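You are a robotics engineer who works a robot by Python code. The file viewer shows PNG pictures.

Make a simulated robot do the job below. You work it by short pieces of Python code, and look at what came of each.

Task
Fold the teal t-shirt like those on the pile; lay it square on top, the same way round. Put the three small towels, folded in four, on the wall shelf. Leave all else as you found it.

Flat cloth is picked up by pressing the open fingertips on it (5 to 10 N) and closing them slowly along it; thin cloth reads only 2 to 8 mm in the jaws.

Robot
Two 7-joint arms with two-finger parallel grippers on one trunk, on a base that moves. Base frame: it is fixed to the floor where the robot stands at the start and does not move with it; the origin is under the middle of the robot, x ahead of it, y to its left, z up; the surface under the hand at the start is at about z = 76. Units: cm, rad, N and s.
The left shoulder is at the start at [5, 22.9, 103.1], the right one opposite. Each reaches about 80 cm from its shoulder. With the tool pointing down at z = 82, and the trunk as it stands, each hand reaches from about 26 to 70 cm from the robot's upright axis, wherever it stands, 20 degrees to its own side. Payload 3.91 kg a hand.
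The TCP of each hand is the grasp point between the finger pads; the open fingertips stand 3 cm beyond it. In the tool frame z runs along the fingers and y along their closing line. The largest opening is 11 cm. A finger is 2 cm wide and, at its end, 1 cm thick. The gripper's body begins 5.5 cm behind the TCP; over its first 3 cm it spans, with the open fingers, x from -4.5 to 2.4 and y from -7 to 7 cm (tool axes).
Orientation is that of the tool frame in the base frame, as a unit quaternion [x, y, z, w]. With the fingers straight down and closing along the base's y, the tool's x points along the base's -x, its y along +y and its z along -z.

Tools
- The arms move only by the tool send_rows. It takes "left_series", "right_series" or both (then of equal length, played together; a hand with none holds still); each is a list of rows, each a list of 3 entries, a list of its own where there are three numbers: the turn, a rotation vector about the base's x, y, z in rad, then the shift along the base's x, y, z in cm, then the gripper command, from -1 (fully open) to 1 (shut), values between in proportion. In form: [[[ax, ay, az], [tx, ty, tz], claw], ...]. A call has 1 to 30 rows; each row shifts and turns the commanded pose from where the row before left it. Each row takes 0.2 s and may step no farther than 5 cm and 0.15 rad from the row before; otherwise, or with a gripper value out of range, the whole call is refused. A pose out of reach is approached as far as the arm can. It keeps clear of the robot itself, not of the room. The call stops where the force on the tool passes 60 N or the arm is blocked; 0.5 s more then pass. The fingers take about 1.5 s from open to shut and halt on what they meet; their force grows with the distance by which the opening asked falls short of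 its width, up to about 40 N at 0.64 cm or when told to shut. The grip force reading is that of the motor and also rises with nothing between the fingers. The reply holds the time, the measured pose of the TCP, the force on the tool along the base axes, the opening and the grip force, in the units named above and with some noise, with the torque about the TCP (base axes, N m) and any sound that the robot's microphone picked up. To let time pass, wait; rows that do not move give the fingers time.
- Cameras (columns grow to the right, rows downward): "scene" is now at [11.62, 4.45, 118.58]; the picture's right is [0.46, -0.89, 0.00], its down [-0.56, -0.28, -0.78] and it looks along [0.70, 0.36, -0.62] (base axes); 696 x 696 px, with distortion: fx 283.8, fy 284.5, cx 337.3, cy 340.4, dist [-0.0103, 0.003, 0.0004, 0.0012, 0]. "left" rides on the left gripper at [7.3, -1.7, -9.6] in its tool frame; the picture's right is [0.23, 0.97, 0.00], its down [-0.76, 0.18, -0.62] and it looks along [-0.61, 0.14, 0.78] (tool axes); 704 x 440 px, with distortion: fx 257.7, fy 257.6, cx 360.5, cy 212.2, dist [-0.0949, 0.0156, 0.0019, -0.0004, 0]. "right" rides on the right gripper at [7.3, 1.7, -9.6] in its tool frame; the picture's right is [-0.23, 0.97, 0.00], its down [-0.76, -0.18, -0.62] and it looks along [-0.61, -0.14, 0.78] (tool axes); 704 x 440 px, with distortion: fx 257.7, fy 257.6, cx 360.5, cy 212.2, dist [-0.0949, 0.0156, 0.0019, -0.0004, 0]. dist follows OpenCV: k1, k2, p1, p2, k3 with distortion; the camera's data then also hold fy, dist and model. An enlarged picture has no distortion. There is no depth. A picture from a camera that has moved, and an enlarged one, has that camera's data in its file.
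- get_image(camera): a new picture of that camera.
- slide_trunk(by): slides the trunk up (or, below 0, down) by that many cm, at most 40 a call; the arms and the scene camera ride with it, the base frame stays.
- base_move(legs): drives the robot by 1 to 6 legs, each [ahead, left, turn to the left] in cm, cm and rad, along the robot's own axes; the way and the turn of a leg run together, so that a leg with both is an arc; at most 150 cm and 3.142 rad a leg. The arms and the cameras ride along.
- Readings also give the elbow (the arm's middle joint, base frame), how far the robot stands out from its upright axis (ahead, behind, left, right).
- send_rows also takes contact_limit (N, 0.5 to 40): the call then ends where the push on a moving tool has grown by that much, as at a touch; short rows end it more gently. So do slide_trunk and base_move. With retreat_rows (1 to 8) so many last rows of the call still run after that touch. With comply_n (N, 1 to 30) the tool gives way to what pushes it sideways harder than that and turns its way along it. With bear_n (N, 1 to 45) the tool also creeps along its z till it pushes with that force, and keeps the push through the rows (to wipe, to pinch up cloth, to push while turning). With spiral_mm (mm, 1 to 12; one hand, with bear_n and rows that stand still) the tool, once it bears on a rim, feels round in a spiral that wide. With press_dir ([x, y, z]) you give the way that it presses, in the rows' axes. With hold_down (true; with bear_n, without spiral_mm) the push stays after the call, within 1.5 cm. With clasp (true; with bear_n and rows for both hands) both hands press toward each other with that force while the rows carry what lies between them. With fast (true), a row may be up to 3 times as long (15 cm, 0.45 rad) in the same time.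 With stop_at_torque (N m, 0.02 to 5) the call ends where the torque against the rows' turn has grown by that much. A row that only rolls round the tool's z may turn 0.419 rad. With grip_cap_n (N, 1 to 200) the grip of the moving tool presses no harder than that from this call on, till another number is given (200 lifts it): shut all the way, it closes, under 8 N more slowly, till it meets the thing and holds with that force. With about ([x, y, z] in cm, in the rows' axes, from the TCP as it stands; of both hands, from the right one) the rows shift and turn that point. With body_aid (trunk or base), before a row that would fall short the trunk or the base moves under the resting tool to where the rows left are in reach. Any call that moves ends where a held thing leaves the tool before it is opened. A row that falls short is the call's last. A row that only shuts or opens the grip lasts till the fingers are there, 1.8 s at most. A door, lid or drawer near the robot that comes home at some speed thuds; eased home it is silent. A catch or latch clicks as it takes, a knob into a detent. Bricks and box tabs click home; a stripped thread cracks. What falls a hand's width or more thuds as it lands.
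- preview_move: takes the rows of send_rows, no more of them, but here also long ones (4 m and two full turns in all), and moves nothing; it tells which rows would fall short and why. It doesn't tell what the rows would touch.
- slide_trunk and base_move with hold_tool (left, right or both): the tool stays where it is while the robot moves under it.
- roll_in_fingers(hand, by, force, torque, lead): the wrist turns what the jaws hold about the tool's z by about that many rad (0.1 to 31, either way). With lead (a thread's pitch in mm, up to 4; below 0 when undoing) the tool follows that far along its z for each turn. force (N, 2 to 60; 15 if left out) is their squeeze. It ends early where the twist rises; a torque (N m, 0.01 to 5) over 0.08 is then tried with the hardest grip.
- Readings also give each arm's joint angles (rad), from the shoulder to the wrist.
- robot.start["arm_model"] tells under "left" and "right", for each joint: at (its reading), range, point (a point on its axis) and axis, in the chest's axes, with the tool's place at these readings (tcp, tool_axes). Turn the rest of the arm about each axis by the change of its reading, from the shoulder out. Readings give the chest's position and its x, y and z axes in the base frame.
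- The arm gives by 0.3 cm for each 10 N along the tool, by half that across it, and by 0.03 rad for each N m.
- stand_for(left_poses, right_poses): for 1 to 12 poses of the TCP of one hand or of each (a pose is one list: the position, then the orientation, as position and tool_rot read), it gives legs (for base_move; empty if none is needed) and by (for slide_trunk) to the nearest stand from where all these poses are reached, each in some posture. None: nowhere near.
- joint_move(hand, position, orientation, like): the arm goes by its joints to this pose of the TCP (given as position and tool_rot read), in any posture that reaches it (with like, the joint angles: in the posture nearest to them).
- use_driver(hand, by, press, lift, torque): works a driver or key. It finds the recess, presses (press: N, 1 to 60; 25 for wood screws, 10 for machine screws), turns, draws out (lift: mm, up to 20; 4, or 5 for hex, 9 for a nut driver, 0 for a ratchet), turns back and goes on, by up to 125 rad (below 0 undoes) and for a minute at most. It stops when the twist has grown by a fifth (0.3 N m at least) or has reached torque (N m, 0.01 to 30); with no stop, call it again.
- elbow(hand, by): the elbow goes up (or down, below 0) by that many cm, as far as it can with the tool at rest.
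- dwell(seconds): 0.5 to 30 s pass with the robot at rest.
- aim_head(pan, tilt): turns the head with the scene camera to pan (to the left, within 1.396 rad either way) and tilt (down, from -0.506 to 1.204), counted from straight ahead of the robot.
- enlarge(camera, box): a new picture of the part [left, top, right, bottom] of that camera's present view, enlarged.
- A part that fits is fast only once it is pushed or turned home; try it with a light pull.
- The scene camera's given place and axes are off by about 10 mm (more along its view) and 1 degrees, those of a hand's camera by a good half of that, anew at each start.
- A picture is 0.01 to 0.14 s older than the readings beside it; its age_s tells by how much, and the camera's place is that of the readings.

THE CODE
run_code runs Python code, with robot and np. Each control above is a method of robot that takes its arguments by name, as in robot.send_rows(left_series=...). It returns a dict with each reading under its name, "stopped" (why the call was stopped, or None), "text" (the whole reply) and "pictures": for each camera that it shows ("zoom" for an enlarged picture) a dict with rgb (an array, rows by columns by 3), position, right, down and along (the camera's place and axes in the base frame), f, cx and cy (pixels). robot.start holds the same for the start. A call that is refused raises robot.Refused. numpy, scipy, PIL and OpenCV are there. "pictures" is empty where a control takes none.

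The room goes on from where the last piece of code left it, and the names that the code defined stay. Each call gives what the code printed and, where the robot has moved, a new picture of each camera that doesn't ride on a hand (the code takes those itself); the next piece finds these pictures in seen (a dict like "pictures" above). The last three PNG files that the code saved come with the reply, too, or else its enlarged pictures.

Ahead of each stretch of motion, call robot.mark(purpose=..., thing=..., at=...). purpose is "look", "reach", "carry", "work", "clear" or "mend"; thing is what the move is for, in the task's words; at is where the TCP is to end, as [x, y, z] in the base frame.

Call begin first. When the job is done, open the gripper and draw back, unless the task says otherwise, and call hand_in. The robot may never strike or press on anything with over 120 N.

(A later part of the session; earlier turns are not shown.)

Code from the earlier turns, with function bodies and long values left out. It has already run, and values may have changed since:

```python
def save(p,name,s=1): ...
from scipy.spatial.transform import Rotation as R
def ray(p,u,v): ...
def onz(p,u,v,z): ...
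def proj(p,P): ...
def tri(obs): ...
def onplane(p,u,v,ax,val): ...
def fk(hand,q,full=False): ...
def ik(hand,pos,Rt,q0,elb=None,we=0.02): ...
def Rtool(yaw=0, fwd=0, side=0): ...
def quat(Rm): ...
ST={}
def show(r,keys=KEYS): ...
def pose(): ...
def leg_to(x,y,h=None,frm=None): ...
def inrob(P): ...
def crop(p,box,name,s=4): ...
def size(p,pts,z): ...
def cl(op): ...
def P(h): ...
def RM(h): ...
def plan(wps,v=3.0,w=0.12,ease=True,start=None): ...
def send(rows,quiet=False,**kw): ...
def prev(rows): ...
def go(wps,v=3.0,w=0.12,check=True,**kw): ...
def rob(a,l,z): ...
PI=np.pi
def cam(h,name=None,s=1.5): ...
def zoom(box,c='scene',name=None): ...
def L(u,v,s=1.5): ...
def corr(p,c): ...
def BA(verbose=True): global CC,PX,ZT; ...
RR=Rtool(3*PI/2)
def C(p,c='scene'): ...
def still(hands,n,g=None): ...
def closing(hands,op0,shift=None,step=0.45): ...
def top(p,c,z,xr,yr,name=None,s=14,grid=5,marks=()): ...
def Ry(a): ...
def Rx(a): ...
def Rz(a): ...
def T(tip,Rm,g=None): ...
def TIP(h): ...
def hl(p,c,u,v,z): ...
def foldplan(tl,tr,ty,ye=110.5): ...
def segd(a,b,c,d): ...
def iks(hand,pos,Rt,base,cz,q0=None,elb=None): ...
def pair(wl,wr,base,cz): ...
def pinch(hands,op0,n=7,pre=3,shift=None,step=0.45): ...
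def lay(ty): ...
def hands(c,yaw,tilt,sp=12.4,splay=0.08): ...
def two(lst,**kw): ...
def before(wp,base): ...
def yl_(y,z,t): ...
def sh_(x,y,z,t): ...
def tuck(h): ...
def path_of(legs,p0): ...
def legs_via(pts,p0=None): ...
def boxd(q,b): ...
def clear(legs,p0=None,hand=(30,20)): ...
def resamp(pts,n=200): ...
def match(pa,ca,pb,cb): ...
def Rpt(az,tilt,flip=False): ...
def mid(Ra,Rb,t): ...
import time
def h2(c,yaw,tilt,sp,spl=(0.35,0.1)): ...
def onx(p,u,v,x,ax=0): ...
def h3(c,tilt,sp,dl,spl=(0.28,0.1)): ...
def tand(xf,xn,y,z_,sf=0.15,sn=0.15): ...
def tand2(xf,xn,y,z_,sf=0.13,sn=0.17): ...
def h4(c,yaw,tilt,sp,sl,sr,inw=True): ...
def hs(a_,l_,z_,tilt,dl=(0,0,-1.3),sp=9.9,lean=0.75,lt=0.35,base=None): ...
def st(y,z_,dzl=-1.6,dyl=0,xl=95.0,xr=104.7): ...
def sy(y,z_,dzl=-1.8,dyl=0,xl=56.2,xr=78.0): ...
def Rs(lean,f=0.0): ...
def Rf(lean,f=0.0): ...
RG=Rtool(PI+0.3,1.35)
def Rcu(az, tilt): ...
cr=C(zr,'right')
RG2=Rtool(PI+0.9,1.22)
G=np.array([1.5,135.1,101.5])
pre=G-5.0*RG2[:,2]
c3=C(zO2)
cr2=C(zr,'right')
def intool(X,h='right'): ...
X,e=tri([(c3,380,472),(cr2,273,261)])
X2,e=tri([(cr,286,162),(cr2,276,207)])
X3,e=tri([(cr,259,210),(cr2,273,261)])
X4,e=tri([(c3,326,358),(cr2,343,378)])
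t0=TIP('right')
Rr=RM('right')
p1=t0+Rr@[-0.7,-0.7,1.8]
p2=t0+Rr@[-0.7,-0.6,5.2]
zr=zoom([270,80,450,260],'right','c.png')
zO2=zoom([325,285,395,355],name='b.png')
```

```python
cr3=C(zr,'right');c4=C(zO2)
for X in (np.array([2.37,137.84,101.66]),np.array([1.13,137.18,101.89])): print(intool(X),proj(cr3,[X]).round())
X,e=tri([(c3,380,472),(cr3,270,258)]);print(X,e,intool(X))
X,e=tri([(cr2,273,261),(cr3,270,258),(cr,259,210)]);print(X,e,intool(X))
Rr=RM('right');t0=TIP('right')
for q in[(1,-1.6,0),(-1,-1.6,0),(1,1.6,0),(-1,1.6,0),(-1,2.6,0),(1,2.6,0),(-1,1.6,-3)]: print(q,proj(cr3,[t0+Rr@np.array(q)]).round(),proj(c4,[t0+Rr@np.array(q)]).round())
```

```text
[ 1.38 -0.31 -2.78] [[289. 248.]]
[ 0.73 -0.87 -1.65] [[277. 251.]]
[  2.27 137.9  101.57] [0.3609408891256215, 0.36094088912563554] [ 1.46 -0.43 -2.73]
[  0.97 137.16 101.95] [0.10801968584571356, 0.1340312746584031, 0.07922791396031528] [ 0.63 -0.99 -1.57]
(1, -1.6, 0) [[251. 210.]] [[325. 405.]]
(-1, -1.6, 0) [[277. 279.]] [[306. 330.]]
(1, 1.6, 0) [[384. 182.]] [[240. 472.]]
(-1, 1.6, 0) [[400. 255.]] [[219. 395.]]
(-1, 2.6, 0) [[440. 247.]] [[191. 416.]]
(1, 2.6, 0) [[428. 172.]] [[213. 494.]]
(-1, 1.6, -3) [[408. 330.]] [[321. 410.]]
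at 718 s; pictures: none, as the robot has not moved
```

```python
p2=t0+Rr@[-0.5,-0.1,0.6]
r=go({'right':[T(p2,RG2,cl(2.4))]},v=1.0,quiet=True,check=False)
r=send(still(['right'],1,1.0))
zr=zoom([270,80,450,260],'right','c.png')
zO2=zoom([325,285,395,355],name='b.png')
b=pose();czz=ST['chest position'][2]
def h5(c,tilt,sp,dl=(0,0,0),lean=0.9,sr=0.1):
    c=np.array(c,float)
    return [T(c+[0,-sp/2,0]+np.array(dl),Ry(tilt)@Rx(lean)@RR),T(c+[0,sp/2,0],Ry(tilt)@Rx(-sr)@RR)]
for c,t in(((12,125,110),0.5),((12,112,108),0.5),((18,112,101),0.35),((4.5,112,89.5),0.35),((17,112,78.4),0.0),((17,112,78.4),-0.3),((17,112,78.4),0.3)):
    e=h5(c,t,22);print(c,t,pair(e[0],e[1],b,czz))
```

```text
time_s 719.5 | stopped None | left_position [3.36, 128.37, 123.3] | left_force [-1.1, -0.5, 0.0] | left_opening 0.39 | left_elbow [32.59, 99.01, 137.99] | right_position [1.94, 136.9, 103.33] | right_force [-0.3, 0.0, 0.3] | right_opening 0.29 | right_elbow [31.89, 171.59, 120.61] | {'left_mean force': [-1.03, -0.44, -0.01], 'right_mean force': [-0.43, 0.11, 0.25], "right joints allow a turn about the tool's z of": [4.363, -6.283], 'stops so far': 2}
(12, 125, 110) 0.5 L err 0.0 m 0.22 j3 el [ 43.69  84.8  133.39] | R err 0.0 m 0.65 j3 el [ 29.99 166.28 136.88] wr_r [40.92 -4.95  1.96]| d 24.7
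(12, 112, 108) 0.5 L err 0.0 m 0.21 j3 el [ 46.54  82.91 130.98] | R err 0.0 m 0.40 j2 el [ 27.69 154.14 133.45] wr_r [41.2   8.05 -0.04]| d 24.7
(18, 112, 101) 0.35 L err 0.0 m 0.13 j3 el [ 48.42  81.99 129.32] | R err 0.0 m 0.39 j2 el [ 27.26 153.86 130.46] wr_r [38.19  8.11 -5.69]| d 24.7
(4.5, 112, 89.5) 0.35 L err 1.1 m 0.10 j4 el [ 34.06  97.44 114.78] | R err 0.0 m 0.20 j2 el [ 29.59 148.16 118.26] wr_r [ 51.68   7.82 -17.19]| d 24.4
(17, 112, 78.4) 0.0 L err 0.1 m 0.10 j4 el [ 37.69  97.24 109.41] | R err 0.0 m 0.20 j2 el [ 32.43 148.23 111.92] wr_r [ 46.69   7.93 -26.97]| d 24.6
(17, 112, 78.4) -0.3 L err 3.8 m 0.10 j4 el [ 36.79  97.89 110.03] | R err 3.0 m 0.02 j2 el [ 34.11 143.   113.11] wr_r [ 51.2    6.43 -27.03]| d 24.7
(17, 112, 78.4) 0.3 L err 0.0 m 0.26 j7 el [ 39.64  90.73 114.05] | R err 0.0 m 0.25 j2 el [ 30.37 149.96 114.9 ] wr_r [ 40.22   8.07 -27.94]| d 24.7
at 720 s; pictures: scene, c.png, b.png
```

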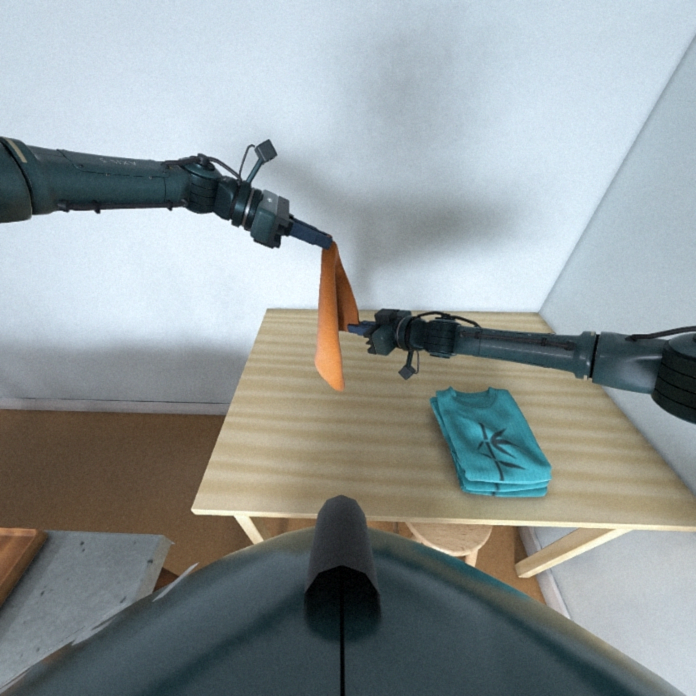

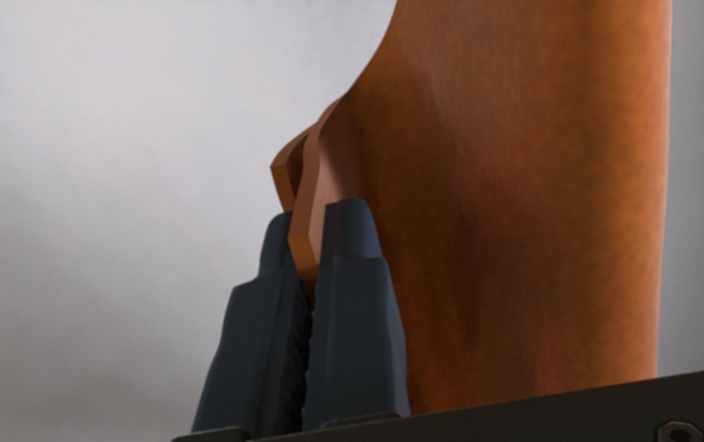

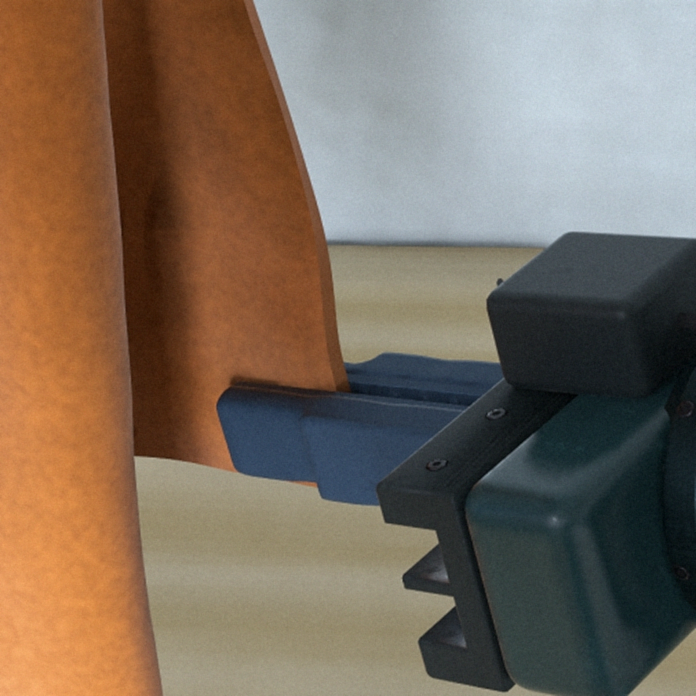

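```python
def RsT(lean): return Rz(PI/2)@Rs(lean)      # table frame: fingers toward +y, camera toward the robot
for cz_ in(127,118,112):
  print('chest',cz_)
  for c,t in(((24,112,108),0.6),((25.5,112,100.9),0.5),((11.8,112,89.5),0.3),((24.6,112,78.4),0.0),((24.6,112,78.4),-0.3)):
    e=h5(c,t,22,lean=0.8);print(c,t,pair(e[0],e[1],b,cz_))
  w=T((19.5,102,76.5),RsT(1.2));a=iks('left',w[0],w[1],b,cz_,q0=np.array([1.4,0.6,-1.6,1.2,-0.2,0.8,-2.6]));print(a['q'].round(2),a['el'].round(),round(a['err'],1),a['m'].round(2))
print(ST['left_joint angles'])
```

```text
chest 127
(24, 112, 108) 0.6 L err 0.0 m 0.49 j3 el [ 61.97  80.26 125.18] | R err 0.0 m 0.31 j2 el [ 29.78 151.61 138.84] wr_r [27.34  8.35 -0.93]| d 24.5
(25.5, 112, 100.9) 0.5 L err 0.0 m 0.32 j3 el [ 60.3   80.12 125.53] | R err 0.0 m 0.28 j2 el [ 28.51 150.57 134.4 ] wr_r [27.7   8.34 -6.88]| d 24.5
(11.8, 112, 89.5) 0.3 L err 0.0 m 0.25 j3 el [ 39.24  87.41 123.5 ] | R err 0.0 m 0.32 j2 el [ 28.05 151.73 120.63] wr_r [ 45.42   7.95 -16.58]| d 24.5
(24.6, 112, 78.4) 0.0 L err 0.0 m 0.18 j3 el [ 40.82  87.24 118.97] | R err 0.0 m 0.31 j2 el [ 30.59 151.58 113.4 ] wr_r [ 39.09   8.09 -26.71]| d 24.5
(24.6, 112, 78.4) -0.3 L err 0.0 m 0.11 j3 el [ 37.69  90.99 116.72] | R err 0.0 m 0.22 j2 el [ 33.16 148.86 110.18] wr_r [ 45.56   7.95 -27.69]| d 24.5
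[ 0.19  0.58 -0.08  1.26 -1.57  1.53 -2.98] [ 52.  94. 102.] 22.4 0.02
chest 118
(24, 112, 108) 0.6 L err 0.0 m 0.54 j4 el [ 61.96  80.26 116.07] | R err 0.0 m 0.39 j2 el [ 31.24 153.88 133.47] wr_r [27.34  8.35  8.07]| d 24.5
(25.5, 112, 100.9) 0.5 L err 0.0 m 0.54 j4 el [ 62.47  80.32 116.06] | R err 0.0 m 0.35 j2 el [ 29.69 152.84 130.11] wr_r [27.7   8.34  2.12]| d 24.5
(11.8, 112, 89.5) 0.3 L err 0.0 m 0.15 j3 el [ 41.79  85.35 120.15] | R err 0.0 m 0.37 j2 el [ 27.19 153.18 116.82] wr_r [45.42  7.95 -7.58]| d 24.5
(24.6, 112, 78.4) 0.0 L err 0.0 m 0.03 j3 el [ 43.63  84.14 116.99] | R err 0.0 m 0.37 j2 el [ 28.14 153.35 110.23] wr_r [ 39.09   8.09 -17.71]| d 24.5
(24.6, 112, 78.4) -0.3 L err 0.0 m 0.02 j3 el [ 39.62  86.94 115.83] | R err 0.0 m 0.33 j2 el [ 29.8  152.11 105.89] wr_r [ 45.56   7.95 -18.69]| d 24.5
[ 0.24  0.52  0.14  1.3  -1.57  1.78 -2.98] [51. 95. 92.] 15.3 0.02
chest 112
(24, 112, 108) 0.6 L err 0.0 m 0.58 j4 el [ 60.57  80.13 110.7 ] | R err 0.0 m 0.42 j2 el [ 32.19 154.81 129.16] wr_r [27.34  8.35 14.07]| d 24.5
(25.5, 112, 100.9) 0.5 L err 0.0 m 0.54 j4 el [ 62.19  80.29 110.02] | R err 0.0 m 0.39 j2 el [ 30.56 154.12 126.28] wr_r [27.7   8.34  8.12]| d 24.5
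(11.8, 112, 89.5) 0.3 L err 0.0 m 0.10 j3 el [ 43.49  84.68 117.04] | R err 0.0 m 0.38 j2 el [ 27.16 153.72 113.8 ] wr_r [45.42  7.95 -1.58]| d 24.5
(24.6, 112, 78.4) 0.0 L err 0.0 m 0.02 j3 el [ 47.08  82.48 113.52] | R err 0.0 m 0.40 j2 el [ 27.36 154.19 107.73] wr_r [ 39.09   8.09 -11.71]| d 24.5
(24.6, 112, 78.4) -0.3 L err 0.0 m 0.02 j3 el [ 42.3   84.96 113.3 ] | R err 0.0 m 0.37 j2 el [ 28.48 153.17 103.1 ] wr_r [ 45.56   7.95 -12.69]| d 24.5
[ 0.3   0.5   0.24  1.31 -1.57  1.92 -2.98] [50. 96. 87.] 10.3 0.02
[1.991, 0.417, -2.236, 1.141, 0.152, 0.883, -1.497]
at 720 s; pictures: none, as the robot has not moved
```

```python
e=h5((24,112,106),0.5,21.0,dl=(0,0,0),lean=0.85)
cm=np.array([11,124,111.0]);off_=np.array([-1,14.5,-14.0])
wl=[T(cm-off_/2,mid(RM('left'),e[0][1],0.5)),e[0]]
wr=[T(cm+off_/2,mid(RM('right'),e[1][1],0.5)),e[1]]
rows=plan({'left':wl,'right':wr},v=2.2,w=0.1)
pl_,pr_=P('left').copy(),P('right').copy();Rl_,Rr_=RM('left'),RM('right');dd=[]
for a,c in zip(rows['left'],rows['right']):
    pl_+=a[1];pr_+=c[1];Rl_=R.from_rotvec(a[0]).as_matrix()@Rl_;Rr_=R.from_rotvec(c[0]).as_matrix()@Rr_
    dd.append(round(float(np.linalg.norm(pl_+3*Rl_[:,2]-pr_-3*Rr_[:,2])),1))
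print(dd);assert max(dd)<21.8
robot.mark(purpose='carry',thing='orange towel',at=list(map(float,e[1][0])))
r=go({'left':wl,'right':wr},v=2.2,w=0.1)
time.sleep(1.5)
ps=cam('scene');u2=proj(ps,[[24,112,95]])[0];print(u2)
zO=zoom([u2[0]-130,u2[1]-130,u2[0]+130,u2[1]+130],name='a.png')
pl=cam('left','b.png');pr=cam('right','c.png')
```

```text
[20.1, 19.9, 19.9, 19.8, 19.8, 19.9, 20.0, 20.1, 20.2, 20.3, 20.4, 20.5, 20.5, 20.5, 20.6, 20.6, 20.7, 20.8, 20.9, 21.0]
preview 20 rows: every row is in reach
time_s 724.0 | stopped None | left_position [25.15, 99.49, 107.75] | left_force [-1.1, 5.0, 0.7] | left_opening 0.39 | left_elbow [59.7, 79.69, 126.01] | right_position [25.48, 122.67, 108.66] | right_force [-0.8, -5.5, -0.8] | right_opening 0.29 | right_elbow [33.31, 148.39, 143.8] | {"left joints allow a turn about the tool's z of": [1.047, -4.887], "right joints allow a turn about the tool's z of": [3.142, -3.491], 'stops so far': 2}
[224.02 441.19]
at 726 s; pictures: scene, a.png, b.png, c.png
```

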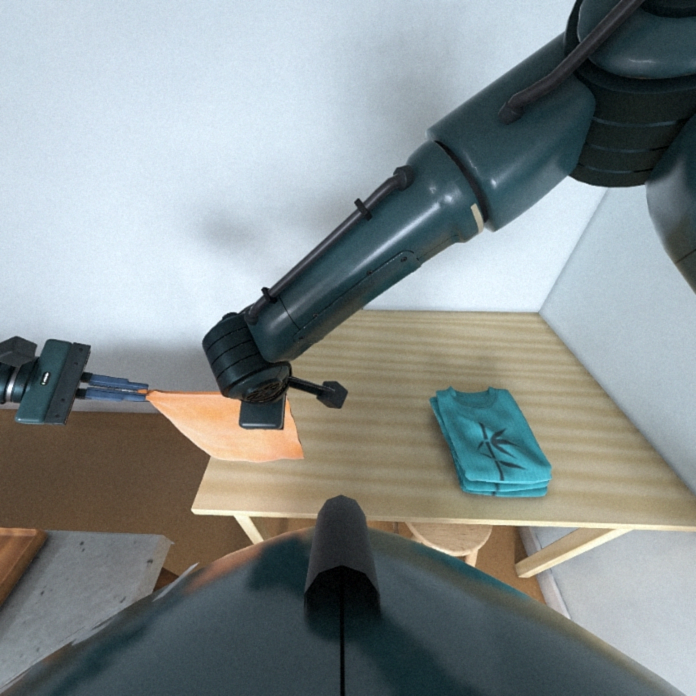

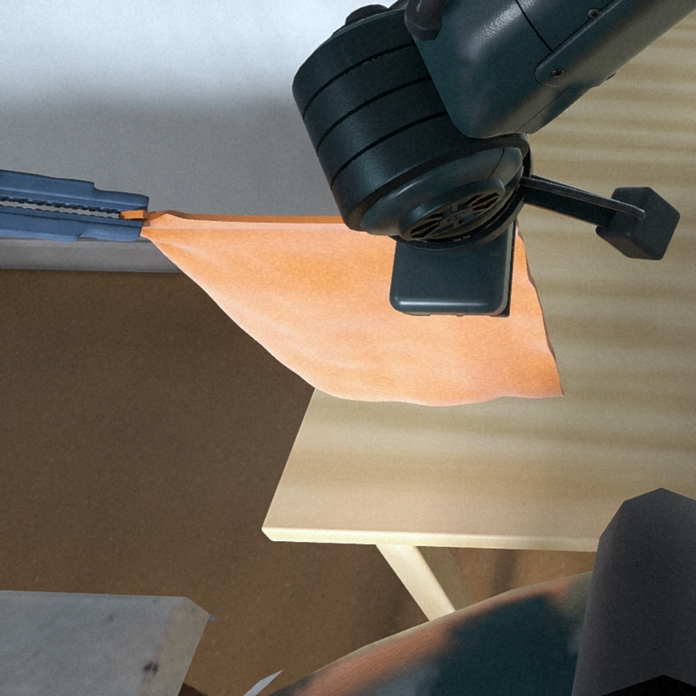

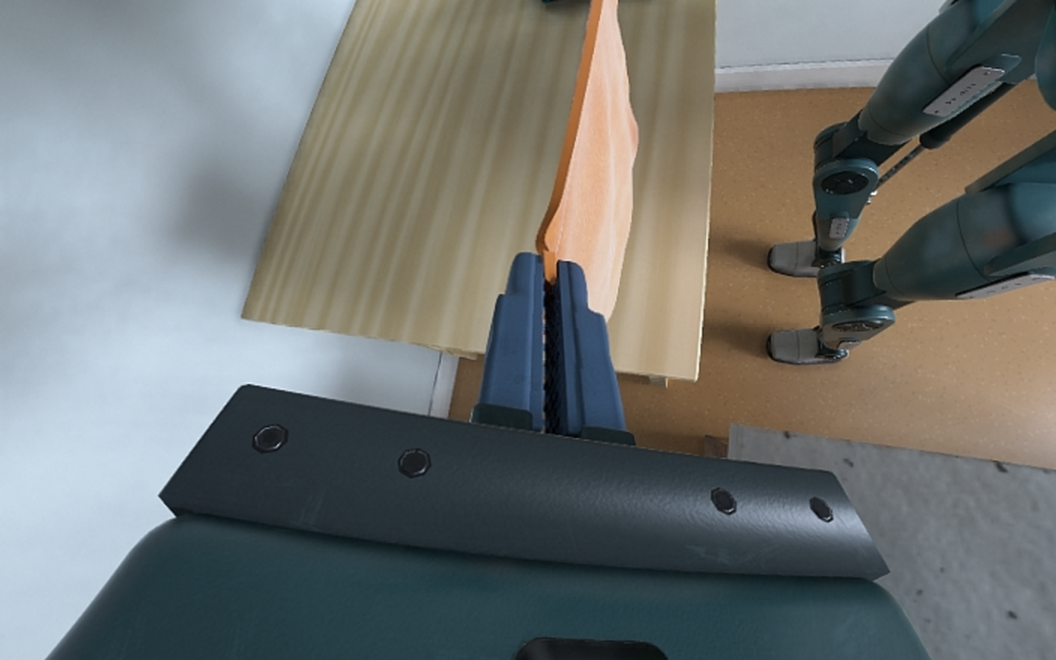

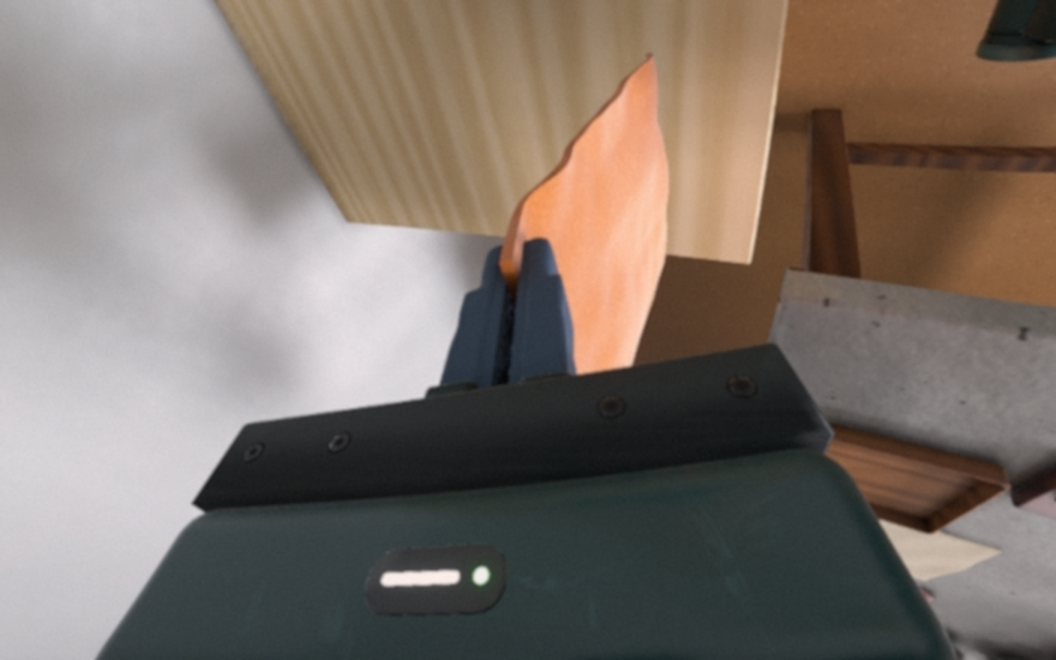

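```python
tl_,tr_=TIP('left'),TIP('right');print(tl_,tr_)
robot.mark(purpose='carry',thing='orange towel',at=list(map(float,P('left')+[0,0.7,0])))
r=send({'left':[[[0,0,0],[0,0.35,0],1.0]]*2})
time.sleep(1)
ps=cam('scene')
zO=zoom([190,400,320,490],name='a.png')
zl=zoom([330,20,480,260],'left','b.png');zr=zoom([330,10,500,250],'right','c.png')
```

```text
[ 24.22 101.75 106.02] [ 24.06 122.34 106.04]
time_s 727.2 | stopped None | left_position [25.12, 99.99, 107.73] | left_force [-1.1, 2.0, 0.5] | left_opening 0.39 | left_elbow [59.61, 79.69, 126.1] | right_position [25.58, 122.73, 108.66] | right_force [-0.5, -2.5, -0.7] | right_opening 0.29 | right_elbow [33.31, 148.39, 143.8] | {"left joints allow a turn about the tool's z of": [1.047, -4.887], 'stops so far': 2}
at 728 s; pictures: scene, a.png, b.png, c.png
```

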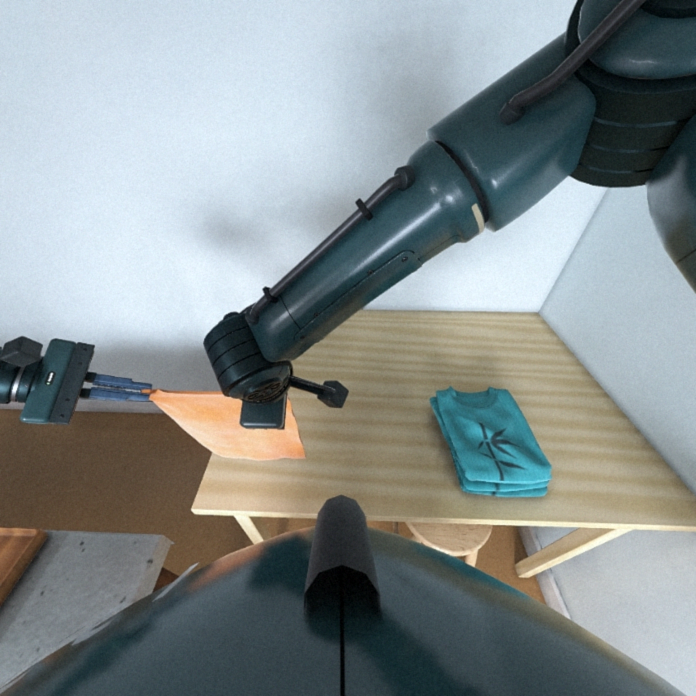

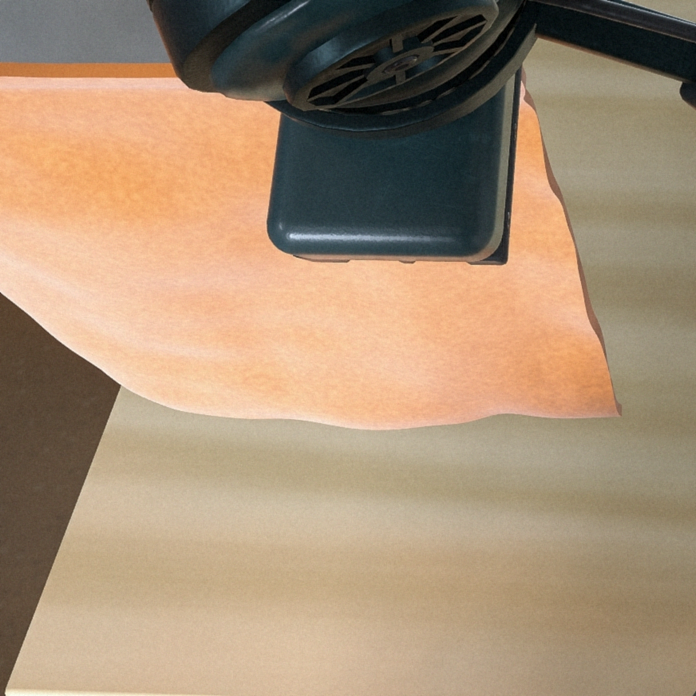

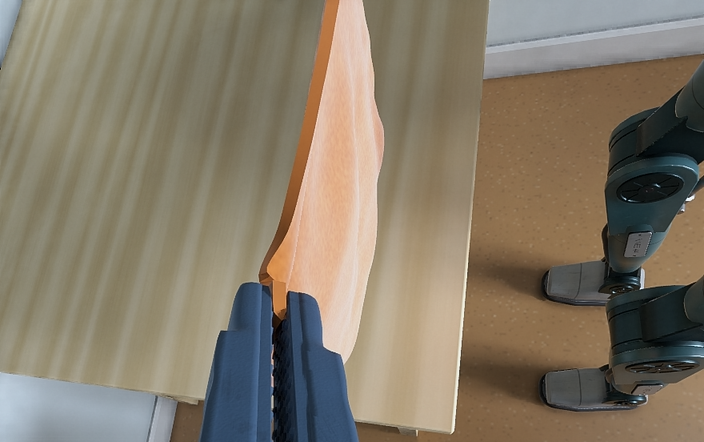

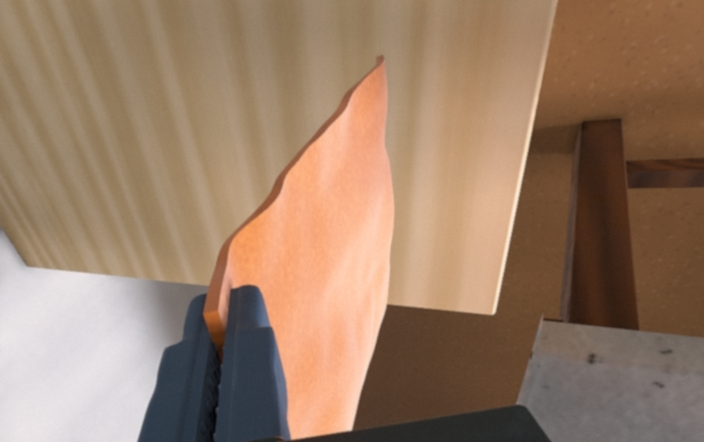

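```python
cz=C(zO);cl_=C(zl,'left');cr=C(zr,'right')
print(tri([(cz,620,414),(cr,381,58)]))
curveL=np.array([(362,0),(369,40),(374,70),(374,100),(381,120),(384,140),(379,175),(376,225),(367,280),(360,330),(347,360)],float)
match(cz,[(560,416),(500,412),(440,424),(380,430),(310,420),(240,418),(190,412),(150,398),(120,384),(80,357)],cl_,curveL)
print(TIP('left'),TIP('right'))
for x in(24,22,20,18):
  for y in(101,104):
    print((x,y),proj(cl_,[[x,y,83]]).round(),proj(cz,[[x,y,83]]).round(),proj(cr,[[x,y,83]]).round())
```

```text
(array([ 23.77, 125.49,  85.54]), [0.5929139802391367, 0.5929139802391611])
(560, 416) [383. 149.] [ 24.1 123.7  85.3] 0.01
(500, 412) [379. 172.] [ 24.1 121.4  85.5] 0.01
(440, 424) [377. 207.] [ 24.1 118.9  84.3] 0.0
(380, 430) [374. 240.] [ 24.  116.3  83.4] 0.0
(310, 420) [369. 266.] [ 24.  113.7  84.1] 0.01
(240, 418) [364. 300.] [ 23.8 110.7  83.8] 0.0
(190, 412) [361. 320.] [ 23.9 108.9  84.2] 0.0
(150, 398) [360. 330.] [ 24.  107.7  85.6] 0.01
(120, 384) [358. 335.] [ 24.1 106.9  86.8] 0.0
(80, 357) [360. 328.] [ 24.7 106.6  89.9] 0.01
[ 24.18 102.24 105.98] [ 24.16 122.42 106.04]
(24, 101) [[354. 419.]] [[  3. 423.]] [[398. 342.]]
(24, 104) [[358. 382.]] [[ 77. 426.]] [[398. 318.]]
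(22, 101) [[329. 416.]] [[ 23. 376.]] [[377. 339.]]
(22, 104) [[334. 380.]] [[ 95. 378.]] [[376. 315.]]
(20, 101) [[305. 413.]] [[ 43. 331.]] [[358. 336.]]
(20, 104) [[310. 377.]] [[113. 333.]] [[356. 313.]]
(18, 101) [[282. 410.]] [[ 62. 288.]] [[339. 334.]]
(18, 104) [[288. 375.]] [[130. 290.]] [[336. 311.]]
at 728 s; pictures: none, as the robot has not moved
```

```python
wl=[T((24,102.7,103.5),Ry(-0.15)@Rx(0.85)@RR)];wr=[T((24,122.5,103),Ry(0.1)@Rx(-0.1)@RR)]
robot.mark(purpose='carry',thing='orange towel',at=list(map(float,wr[0][0])))
r=go({'left':wl,'right':wr},v=1.5,w=0.1)
time.sleep(1.5)
zO=zoom([130,370,330,510],name='a.png')
pl=cam('left','b.png');pr=cam('right','c.png')
```

```text
preview 8 rows: every row is in reach
time_s 729.7 | stopped None | left_position [23.62, 100.42, 105.53] | left_force [-1.1, -0.1, 0.1] | left_opening 0.39 | left_elbow [49.62, 81.18, 128.3] | right_position [24.24, 122.81, 105.98] | right_force [-0.4, -0.8, -0.3] | right_opening 0.29 | right_elbow [29.5, 151.58, 137.82] | {"left joints allow a turn about the tool's z of": [1.396, -4.712], "right joints allow a turn about the tool's z of": [3.316, -2.967], 'stops so far': 2}
at 730 s; pictures: scene, a.png, b.png, c.png
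```

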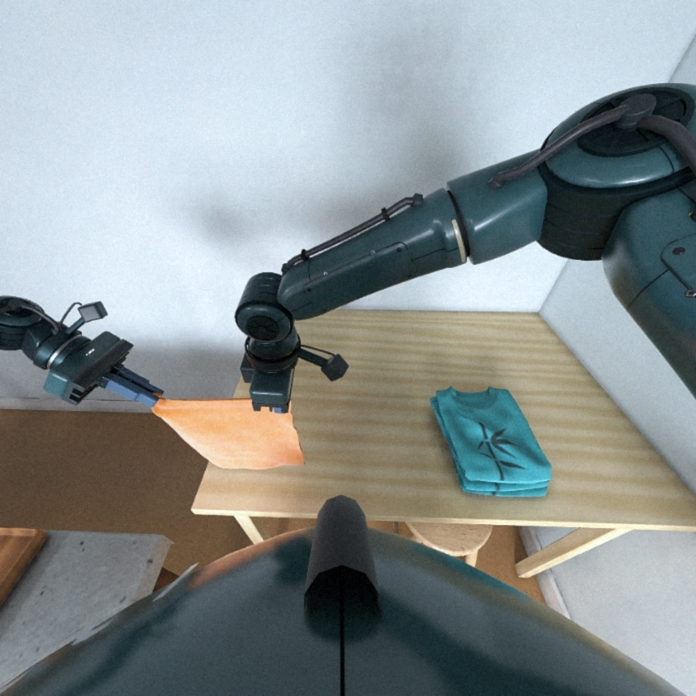

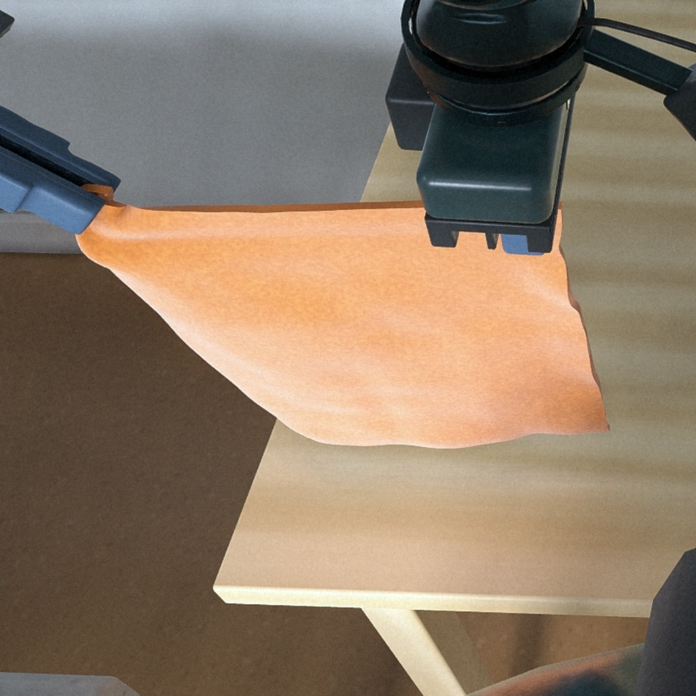

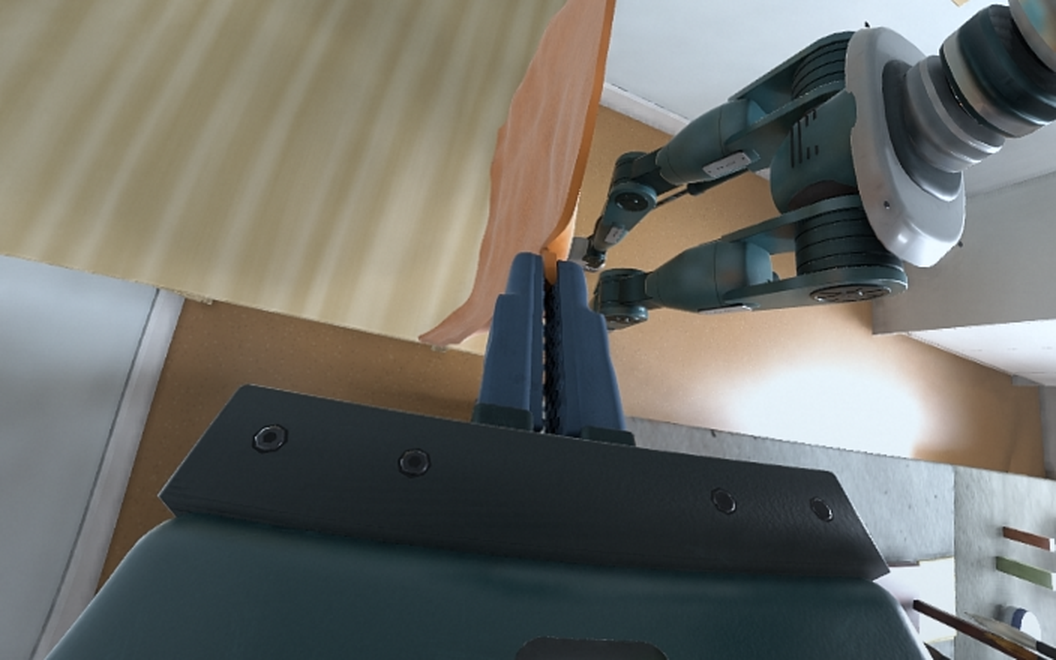

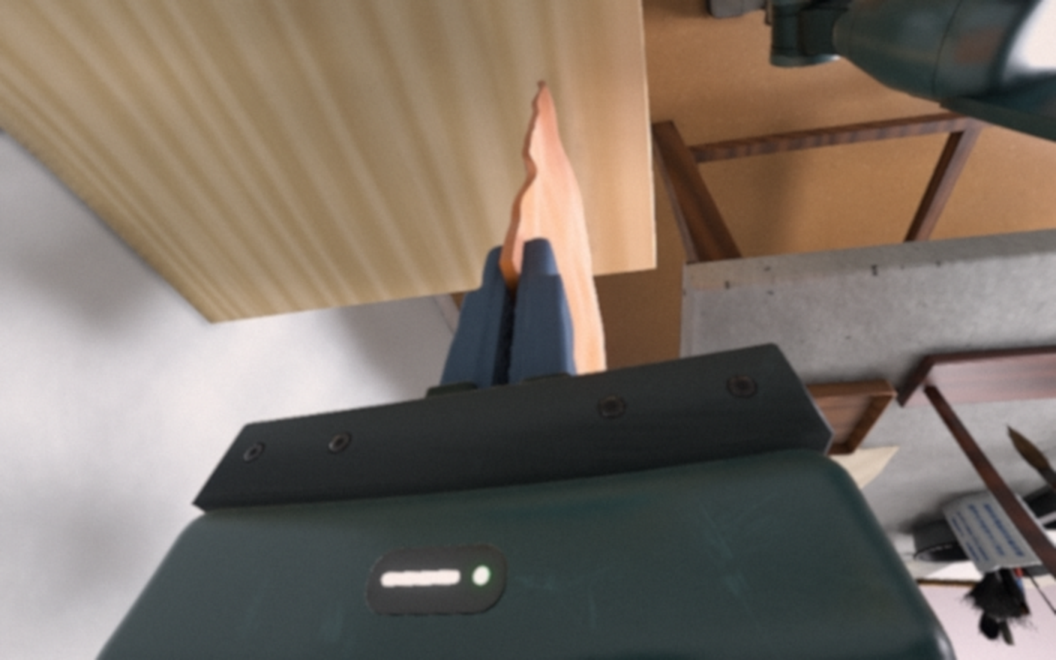

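```python
zl=zoom([260,0,420,250],'left','b.png')
cz=C(zO);PL=C(pl,'left');PR=C(pr,'right')
print(tri([(cz,608,430),(PR,*L(542,83))]))
for z in(80,81,82): print(z,onz(PL,*L(420,340),z).round(1),[onz(PL,*L(*q),z).round(1) for q in[(468,300),(480,250),(491,180),(503,125),(525,70),(565,5)]])
print([onx(cz,*q,24.0).round(1) for q in[(608,430),(540,433),(450,447),(380,445),(320,441),(280,420)]])
print(TIP('left'),TIP('right'))
b=pose()
for cz_ in(127,120):
  print('chest',cz_)
  for c,t in(((16,111,99),0.3),((29.5,111,88.5),0.4),((29.5,111,88.5),0.1),((18,111,78.4),0.0),((18,111,78.4),-0.2)):
    e=h5(c,t,20,lean=0.85);print(c,t,pair(e[0],e[1],b,cz_))
```

```text
(array([ 23.24, 124.76,  81.24]), [0.6599127710584843, 0.6599127710585044])
80 [ 20.4 101.5  80. ] [array([ 24. , 106.1,  80. ]), array([ 24.1, 111.3,  80. ]), array([ 23.7, 119. ,  80. ]), array([ 23.6, 125.8,  80. ]), array([ 24.6, 133.9,  80. ]), array([ 27.7, 146.3,  80. ])]
81 [ 20.4 101.4  81. ] [array([ 23.8, 105.9,  81. ]), array([ 24., 111.,  81.]), array([ 23.6, 118.5,  81. ]), array([ 23.5, 125.1,  81. ]), array([ 24.5, 133. ,  81. ]), array([ 27.5, 145. ,  81. ])]
82 [ 20.4 101.3  82. ] [array([ 23.7, 105.7,  82. ]), array([ 23.9, 110.6,  82. ]), array([ 23.5, 117.9,  82. ]), array([ 23.4, 124.3,  82. ]), array([ 24.4, 132. ,  82. ]), array([ 27.3, 143.7,  82. ])]
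[array([ 24. , 125.6,  82.4]), array([ 24. , 121.3,  81.7]), array([ 24. , 115.2,  79.3]), array([ 24. , 110.7,  79.3]), array([ 24. , 106.8,  79.6]), array([ 24. , 105.1,  82.3])]
[ 23.91 102.67 103.57] [ 23.92 122.51 103.01]
chest 127
(16, 111, 99) 0.3 L err 0.0 m 0.54 j3 el [ 47.26  82.38 126.01] | R err 0.0 m 0.20 j2 el [ 29.1  148.52 134.7 ] wr_r [41.27 10.05 -7.08]| d 22.6
(29.5, 111, 88.5) 0.4 L err 0.0 m 0.33 j7 el [ 54.5   80.48 124.55] | R err 0.0 m 0.06 j2 el [ 29.57 144.47 128.16] wr_r [ 25.72  10.39 -18.33]| d 22.6
(29.5, 111, 88.5) 0.1 L err 0.0 m 0.37 j3 el [ 51.72  81.03 124.42] | R err 0.0 m 0.12 j2 el [ 28.96 146.17 129.48] wr_r [ 32.06  10.25 -16.72]| d 22.6
(18, 111, 78.4) 0.0 L err 0.0 m 0.55 j4 el [ 39.34  91.67 112.85] | R err 0.0 m 0.07 j2 el [ 31.5  144.86 116.18] wr_r [ 45.73   9.95 -26.71]| d 22.6
(18, 111, 78.4) -0.2 L err 0.8 m 0.10 j4 el [ 36.93  97.72 109.72] | R err 1.4 m 0.02 j2 el [ 34.32 143.   112.49] wr_r [ 49.2    9.08 -26.75]| d 23.0
chest 120
(16, 111, 99) 0.3 L err 0.0 m 0.53 j3 el [ 49.1   81.7  121.05] | R err 0.0 m 0.25 j2 el [ 29.95 149.96 131.39] wr_r [41.27 10.05 -0.08]| d 22.6
(29.5, 111, 88.5) 0.4 L err 0.0 m 0.26 j3 el [ 59.73  80.1  118.65] | R err 0.0 m 0.09 j2 el [ 30.24 145.23 127.58] wr_r [ 25.72  10.39 -11.33]| d 22.6
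(29.5, 111, 88.5) 0.1 L err 0.0 m 0.34 j3 el [ 55.96  80.22 119.1 ] | R err 0.0 m 0.17 j2 el [ 29.35 147.65 127.61] wr_r [32.06 10.25 -9.72]| d 22.6
(18, 111, 78.4) 0.0 L err 0.0 m 0.58 j3 el [ 41.1   87.02 112.01] | R err 0.0 m 0.15 j2 el [ 28.99 147.   115.01] wr_r [ 45.73   9.95 -19.71]| d 22.6
(18, 111, 78.4) -0.2 L err 0.0 m 0.56 j3 el [ 38.58  89.63 110.71] | R err 0.0 m 0.09 j2 el [ 30.49 145.04 111.81] wr_r [ 50.08   9.85 -20.15]| d 22.6
at 730 s; pictures: b.png
```

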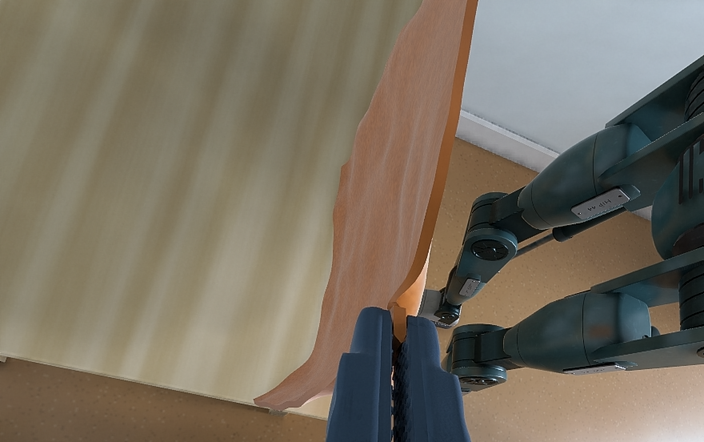

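```python
def h6(x,z,tl,tr,dz=1.1,yl=101.7,yr=121.5,lean=0.85,sr=0.25,dx=0):
    return T((x+dx,yl,z+dz),Ry(tl)@Rx(lean)@RR),T((x,yr,z),Ry(tr)@Rx(-sr)@RR)
W=[h6(16.2,100.2,0.0,0.1),h6(17.5,97.8,0.0,0.1),h6(23.5,92.6,0.0,0.1),h6(29.2,88.0,0.0,0.1)]
fin=h6(18.5,78.4,-0.3,-0.1,dz=0.6)
prev(plan({'left':[w[0] for w in W]+[fin[0]],'right':[w[1] for w in W]+[fin[1]]},v=1.6,w=0.1))
robot.mark(purpose='work',thing='orange towel',at=list(map(float,W[-1][1][0])))
r=go({'left':[W[0][0]],'right':[W[0][1]]},v=1.5,w=0.1,quiet=True)
time.sleep(1.5)
r=go({'left':[w[0] for w in W[1:]],'right':[w[1] for w in W[1:]]},v=1.2,w=0.1)
zO=zoom([150,400,330,530],name='a.png')
pl=cam('left','b.png');pr=cam('right','c.png')
```

```text
preview 27 rows: left hand would fall short: row 27 (row 27: the arm is stretched; short by 1.0 cm and 0.017 rad; the last pose is in reach with the trunk moved by -15.0 cm; with body_aid the robot looks for a place from which the rows are in reach)
preview 7 rows: every row is in reach
preview 17 rows: every row is in reach
time_s 737.4 | stopped None | left_position [29.18, 99.45, 91.12] | left_force [-1.3, 0.5, 0.3] | left_opening 0.38 | left_elbow [50.38, 81.0, 124.51] | right_position [29.61, 122.2, 90.92] | right_force [-0.5, -1.1, -0.2] | right_opening 0.29 | right_elbow [27.7, 151.0, 126.79] | {"left joints allow a turn about the tool's z of": [0.873, -5.236], "right joints allow a turn about the tool's z of": [3.491, -3.491], 'stops so far': 2}
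at 738 s; pictures: scene, a.png, b.png, c.png
```

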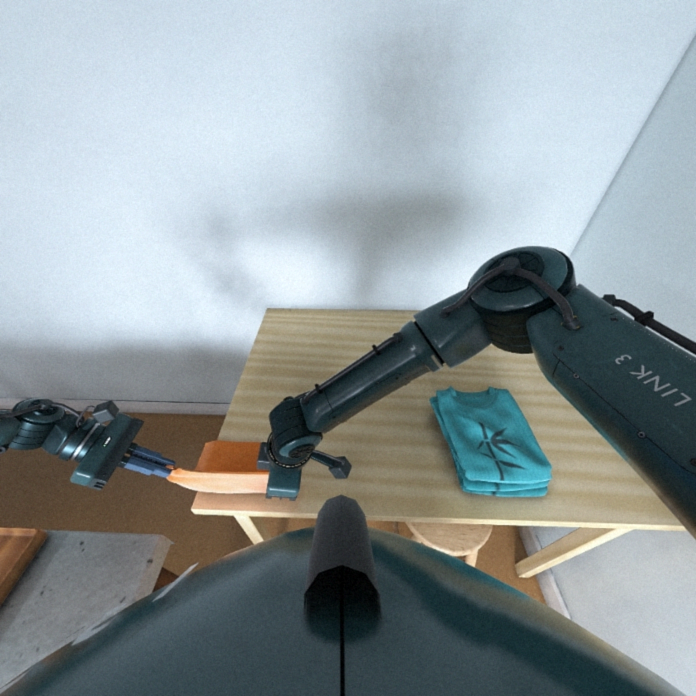

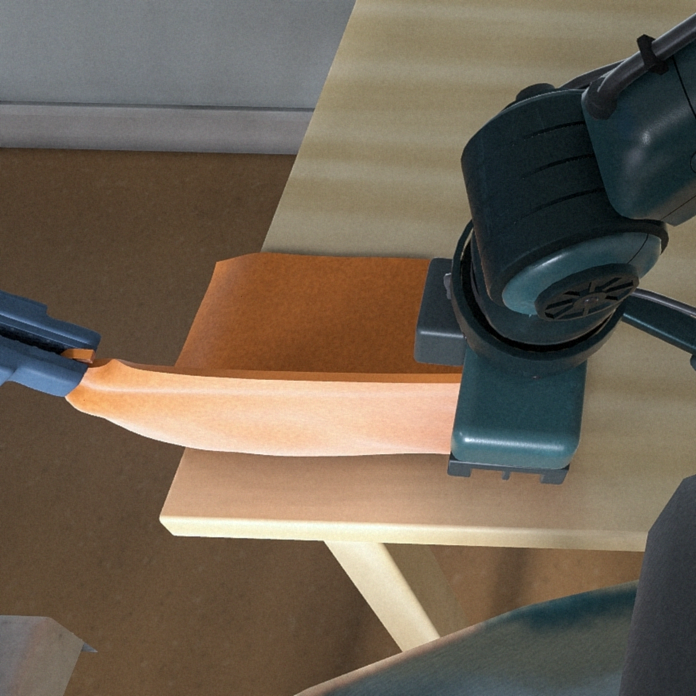

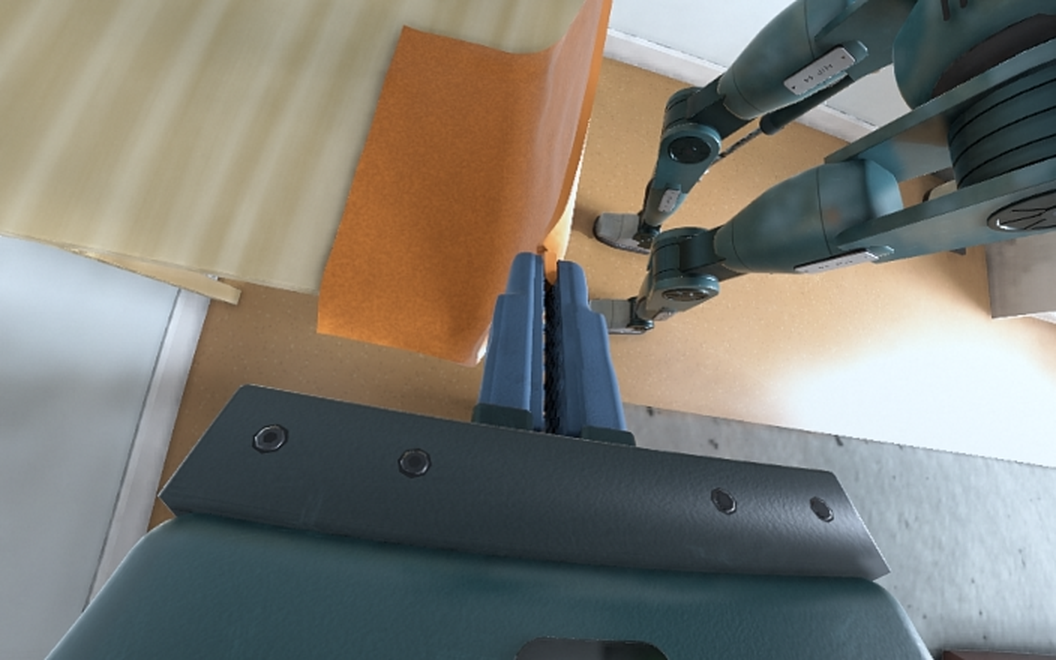

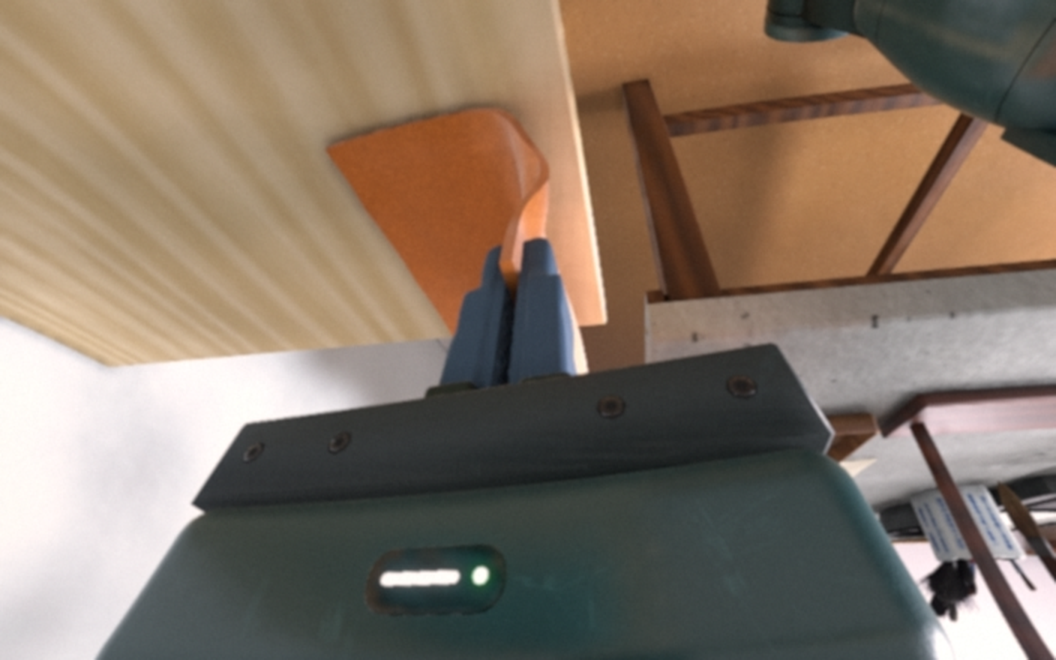

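```python
cz=C(zO);PL=C(pl,'left');PR=C(pr,'right')
print('left free',tri([(PL,*L(317,332)),(cz,217,263)]),onz(PL,*L(317,332),76.0))
print('right free',onz(PL,*L(403,26),76.5),onz(PR,*L(328,150),76.5))
print('left side',[onz(PL,*L(*q),76.3).round(1) for q in[(360,343),(400,347),(440,357),(470,365)]])
print('table end',[onz(PL,*L(*q),76.1).round(1) for q in[(200,270),(317,293)]],onz(PR,*L(607,323),76.1).round(1))
print('right side',[onz(PR,*L(*q),76.5).round(1) for q in[(400,125),(470,109),(495,108)]])
print(TIP('left'),TIP('right'))
z2=zoom([150,450,200,500],name='a.png');zl=zoom([330,140,410,220],'left','b.png');zr=zoom([300,130,390,220],'right','c.png')
```

```text
left free (array([16.59, 99.09, 75.6 ]), [0.22535703591637785, 0.22535703591637832]) [16.98 99.01 76.  ]
right free [ 16.76 123.91  76.5 ] [ 15.81 122.66  76.5 ]
left side [array([20. , 98.8, 76.3]), array([22.5, 99. , 76.3]), array([25.2, 98.8, 76.3]), array([27.3, 98.6, 76.3])]
table end [array([  8.5, 101.6,  76.1]), array([ 16.4, 101.5,  76.1])] [ 31.4 100.3  76.1]
right side [array([ 21.2, 123. ,  76.5]), array([ 25.7, 123. ,  76.5]), array([ 27.1, 122.7,  76.5])]
[ 29.2  101.7   89.13] [ 29.33 121.46  88.03]
at 738 s; pictures: a.png, b.png, c.png
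```

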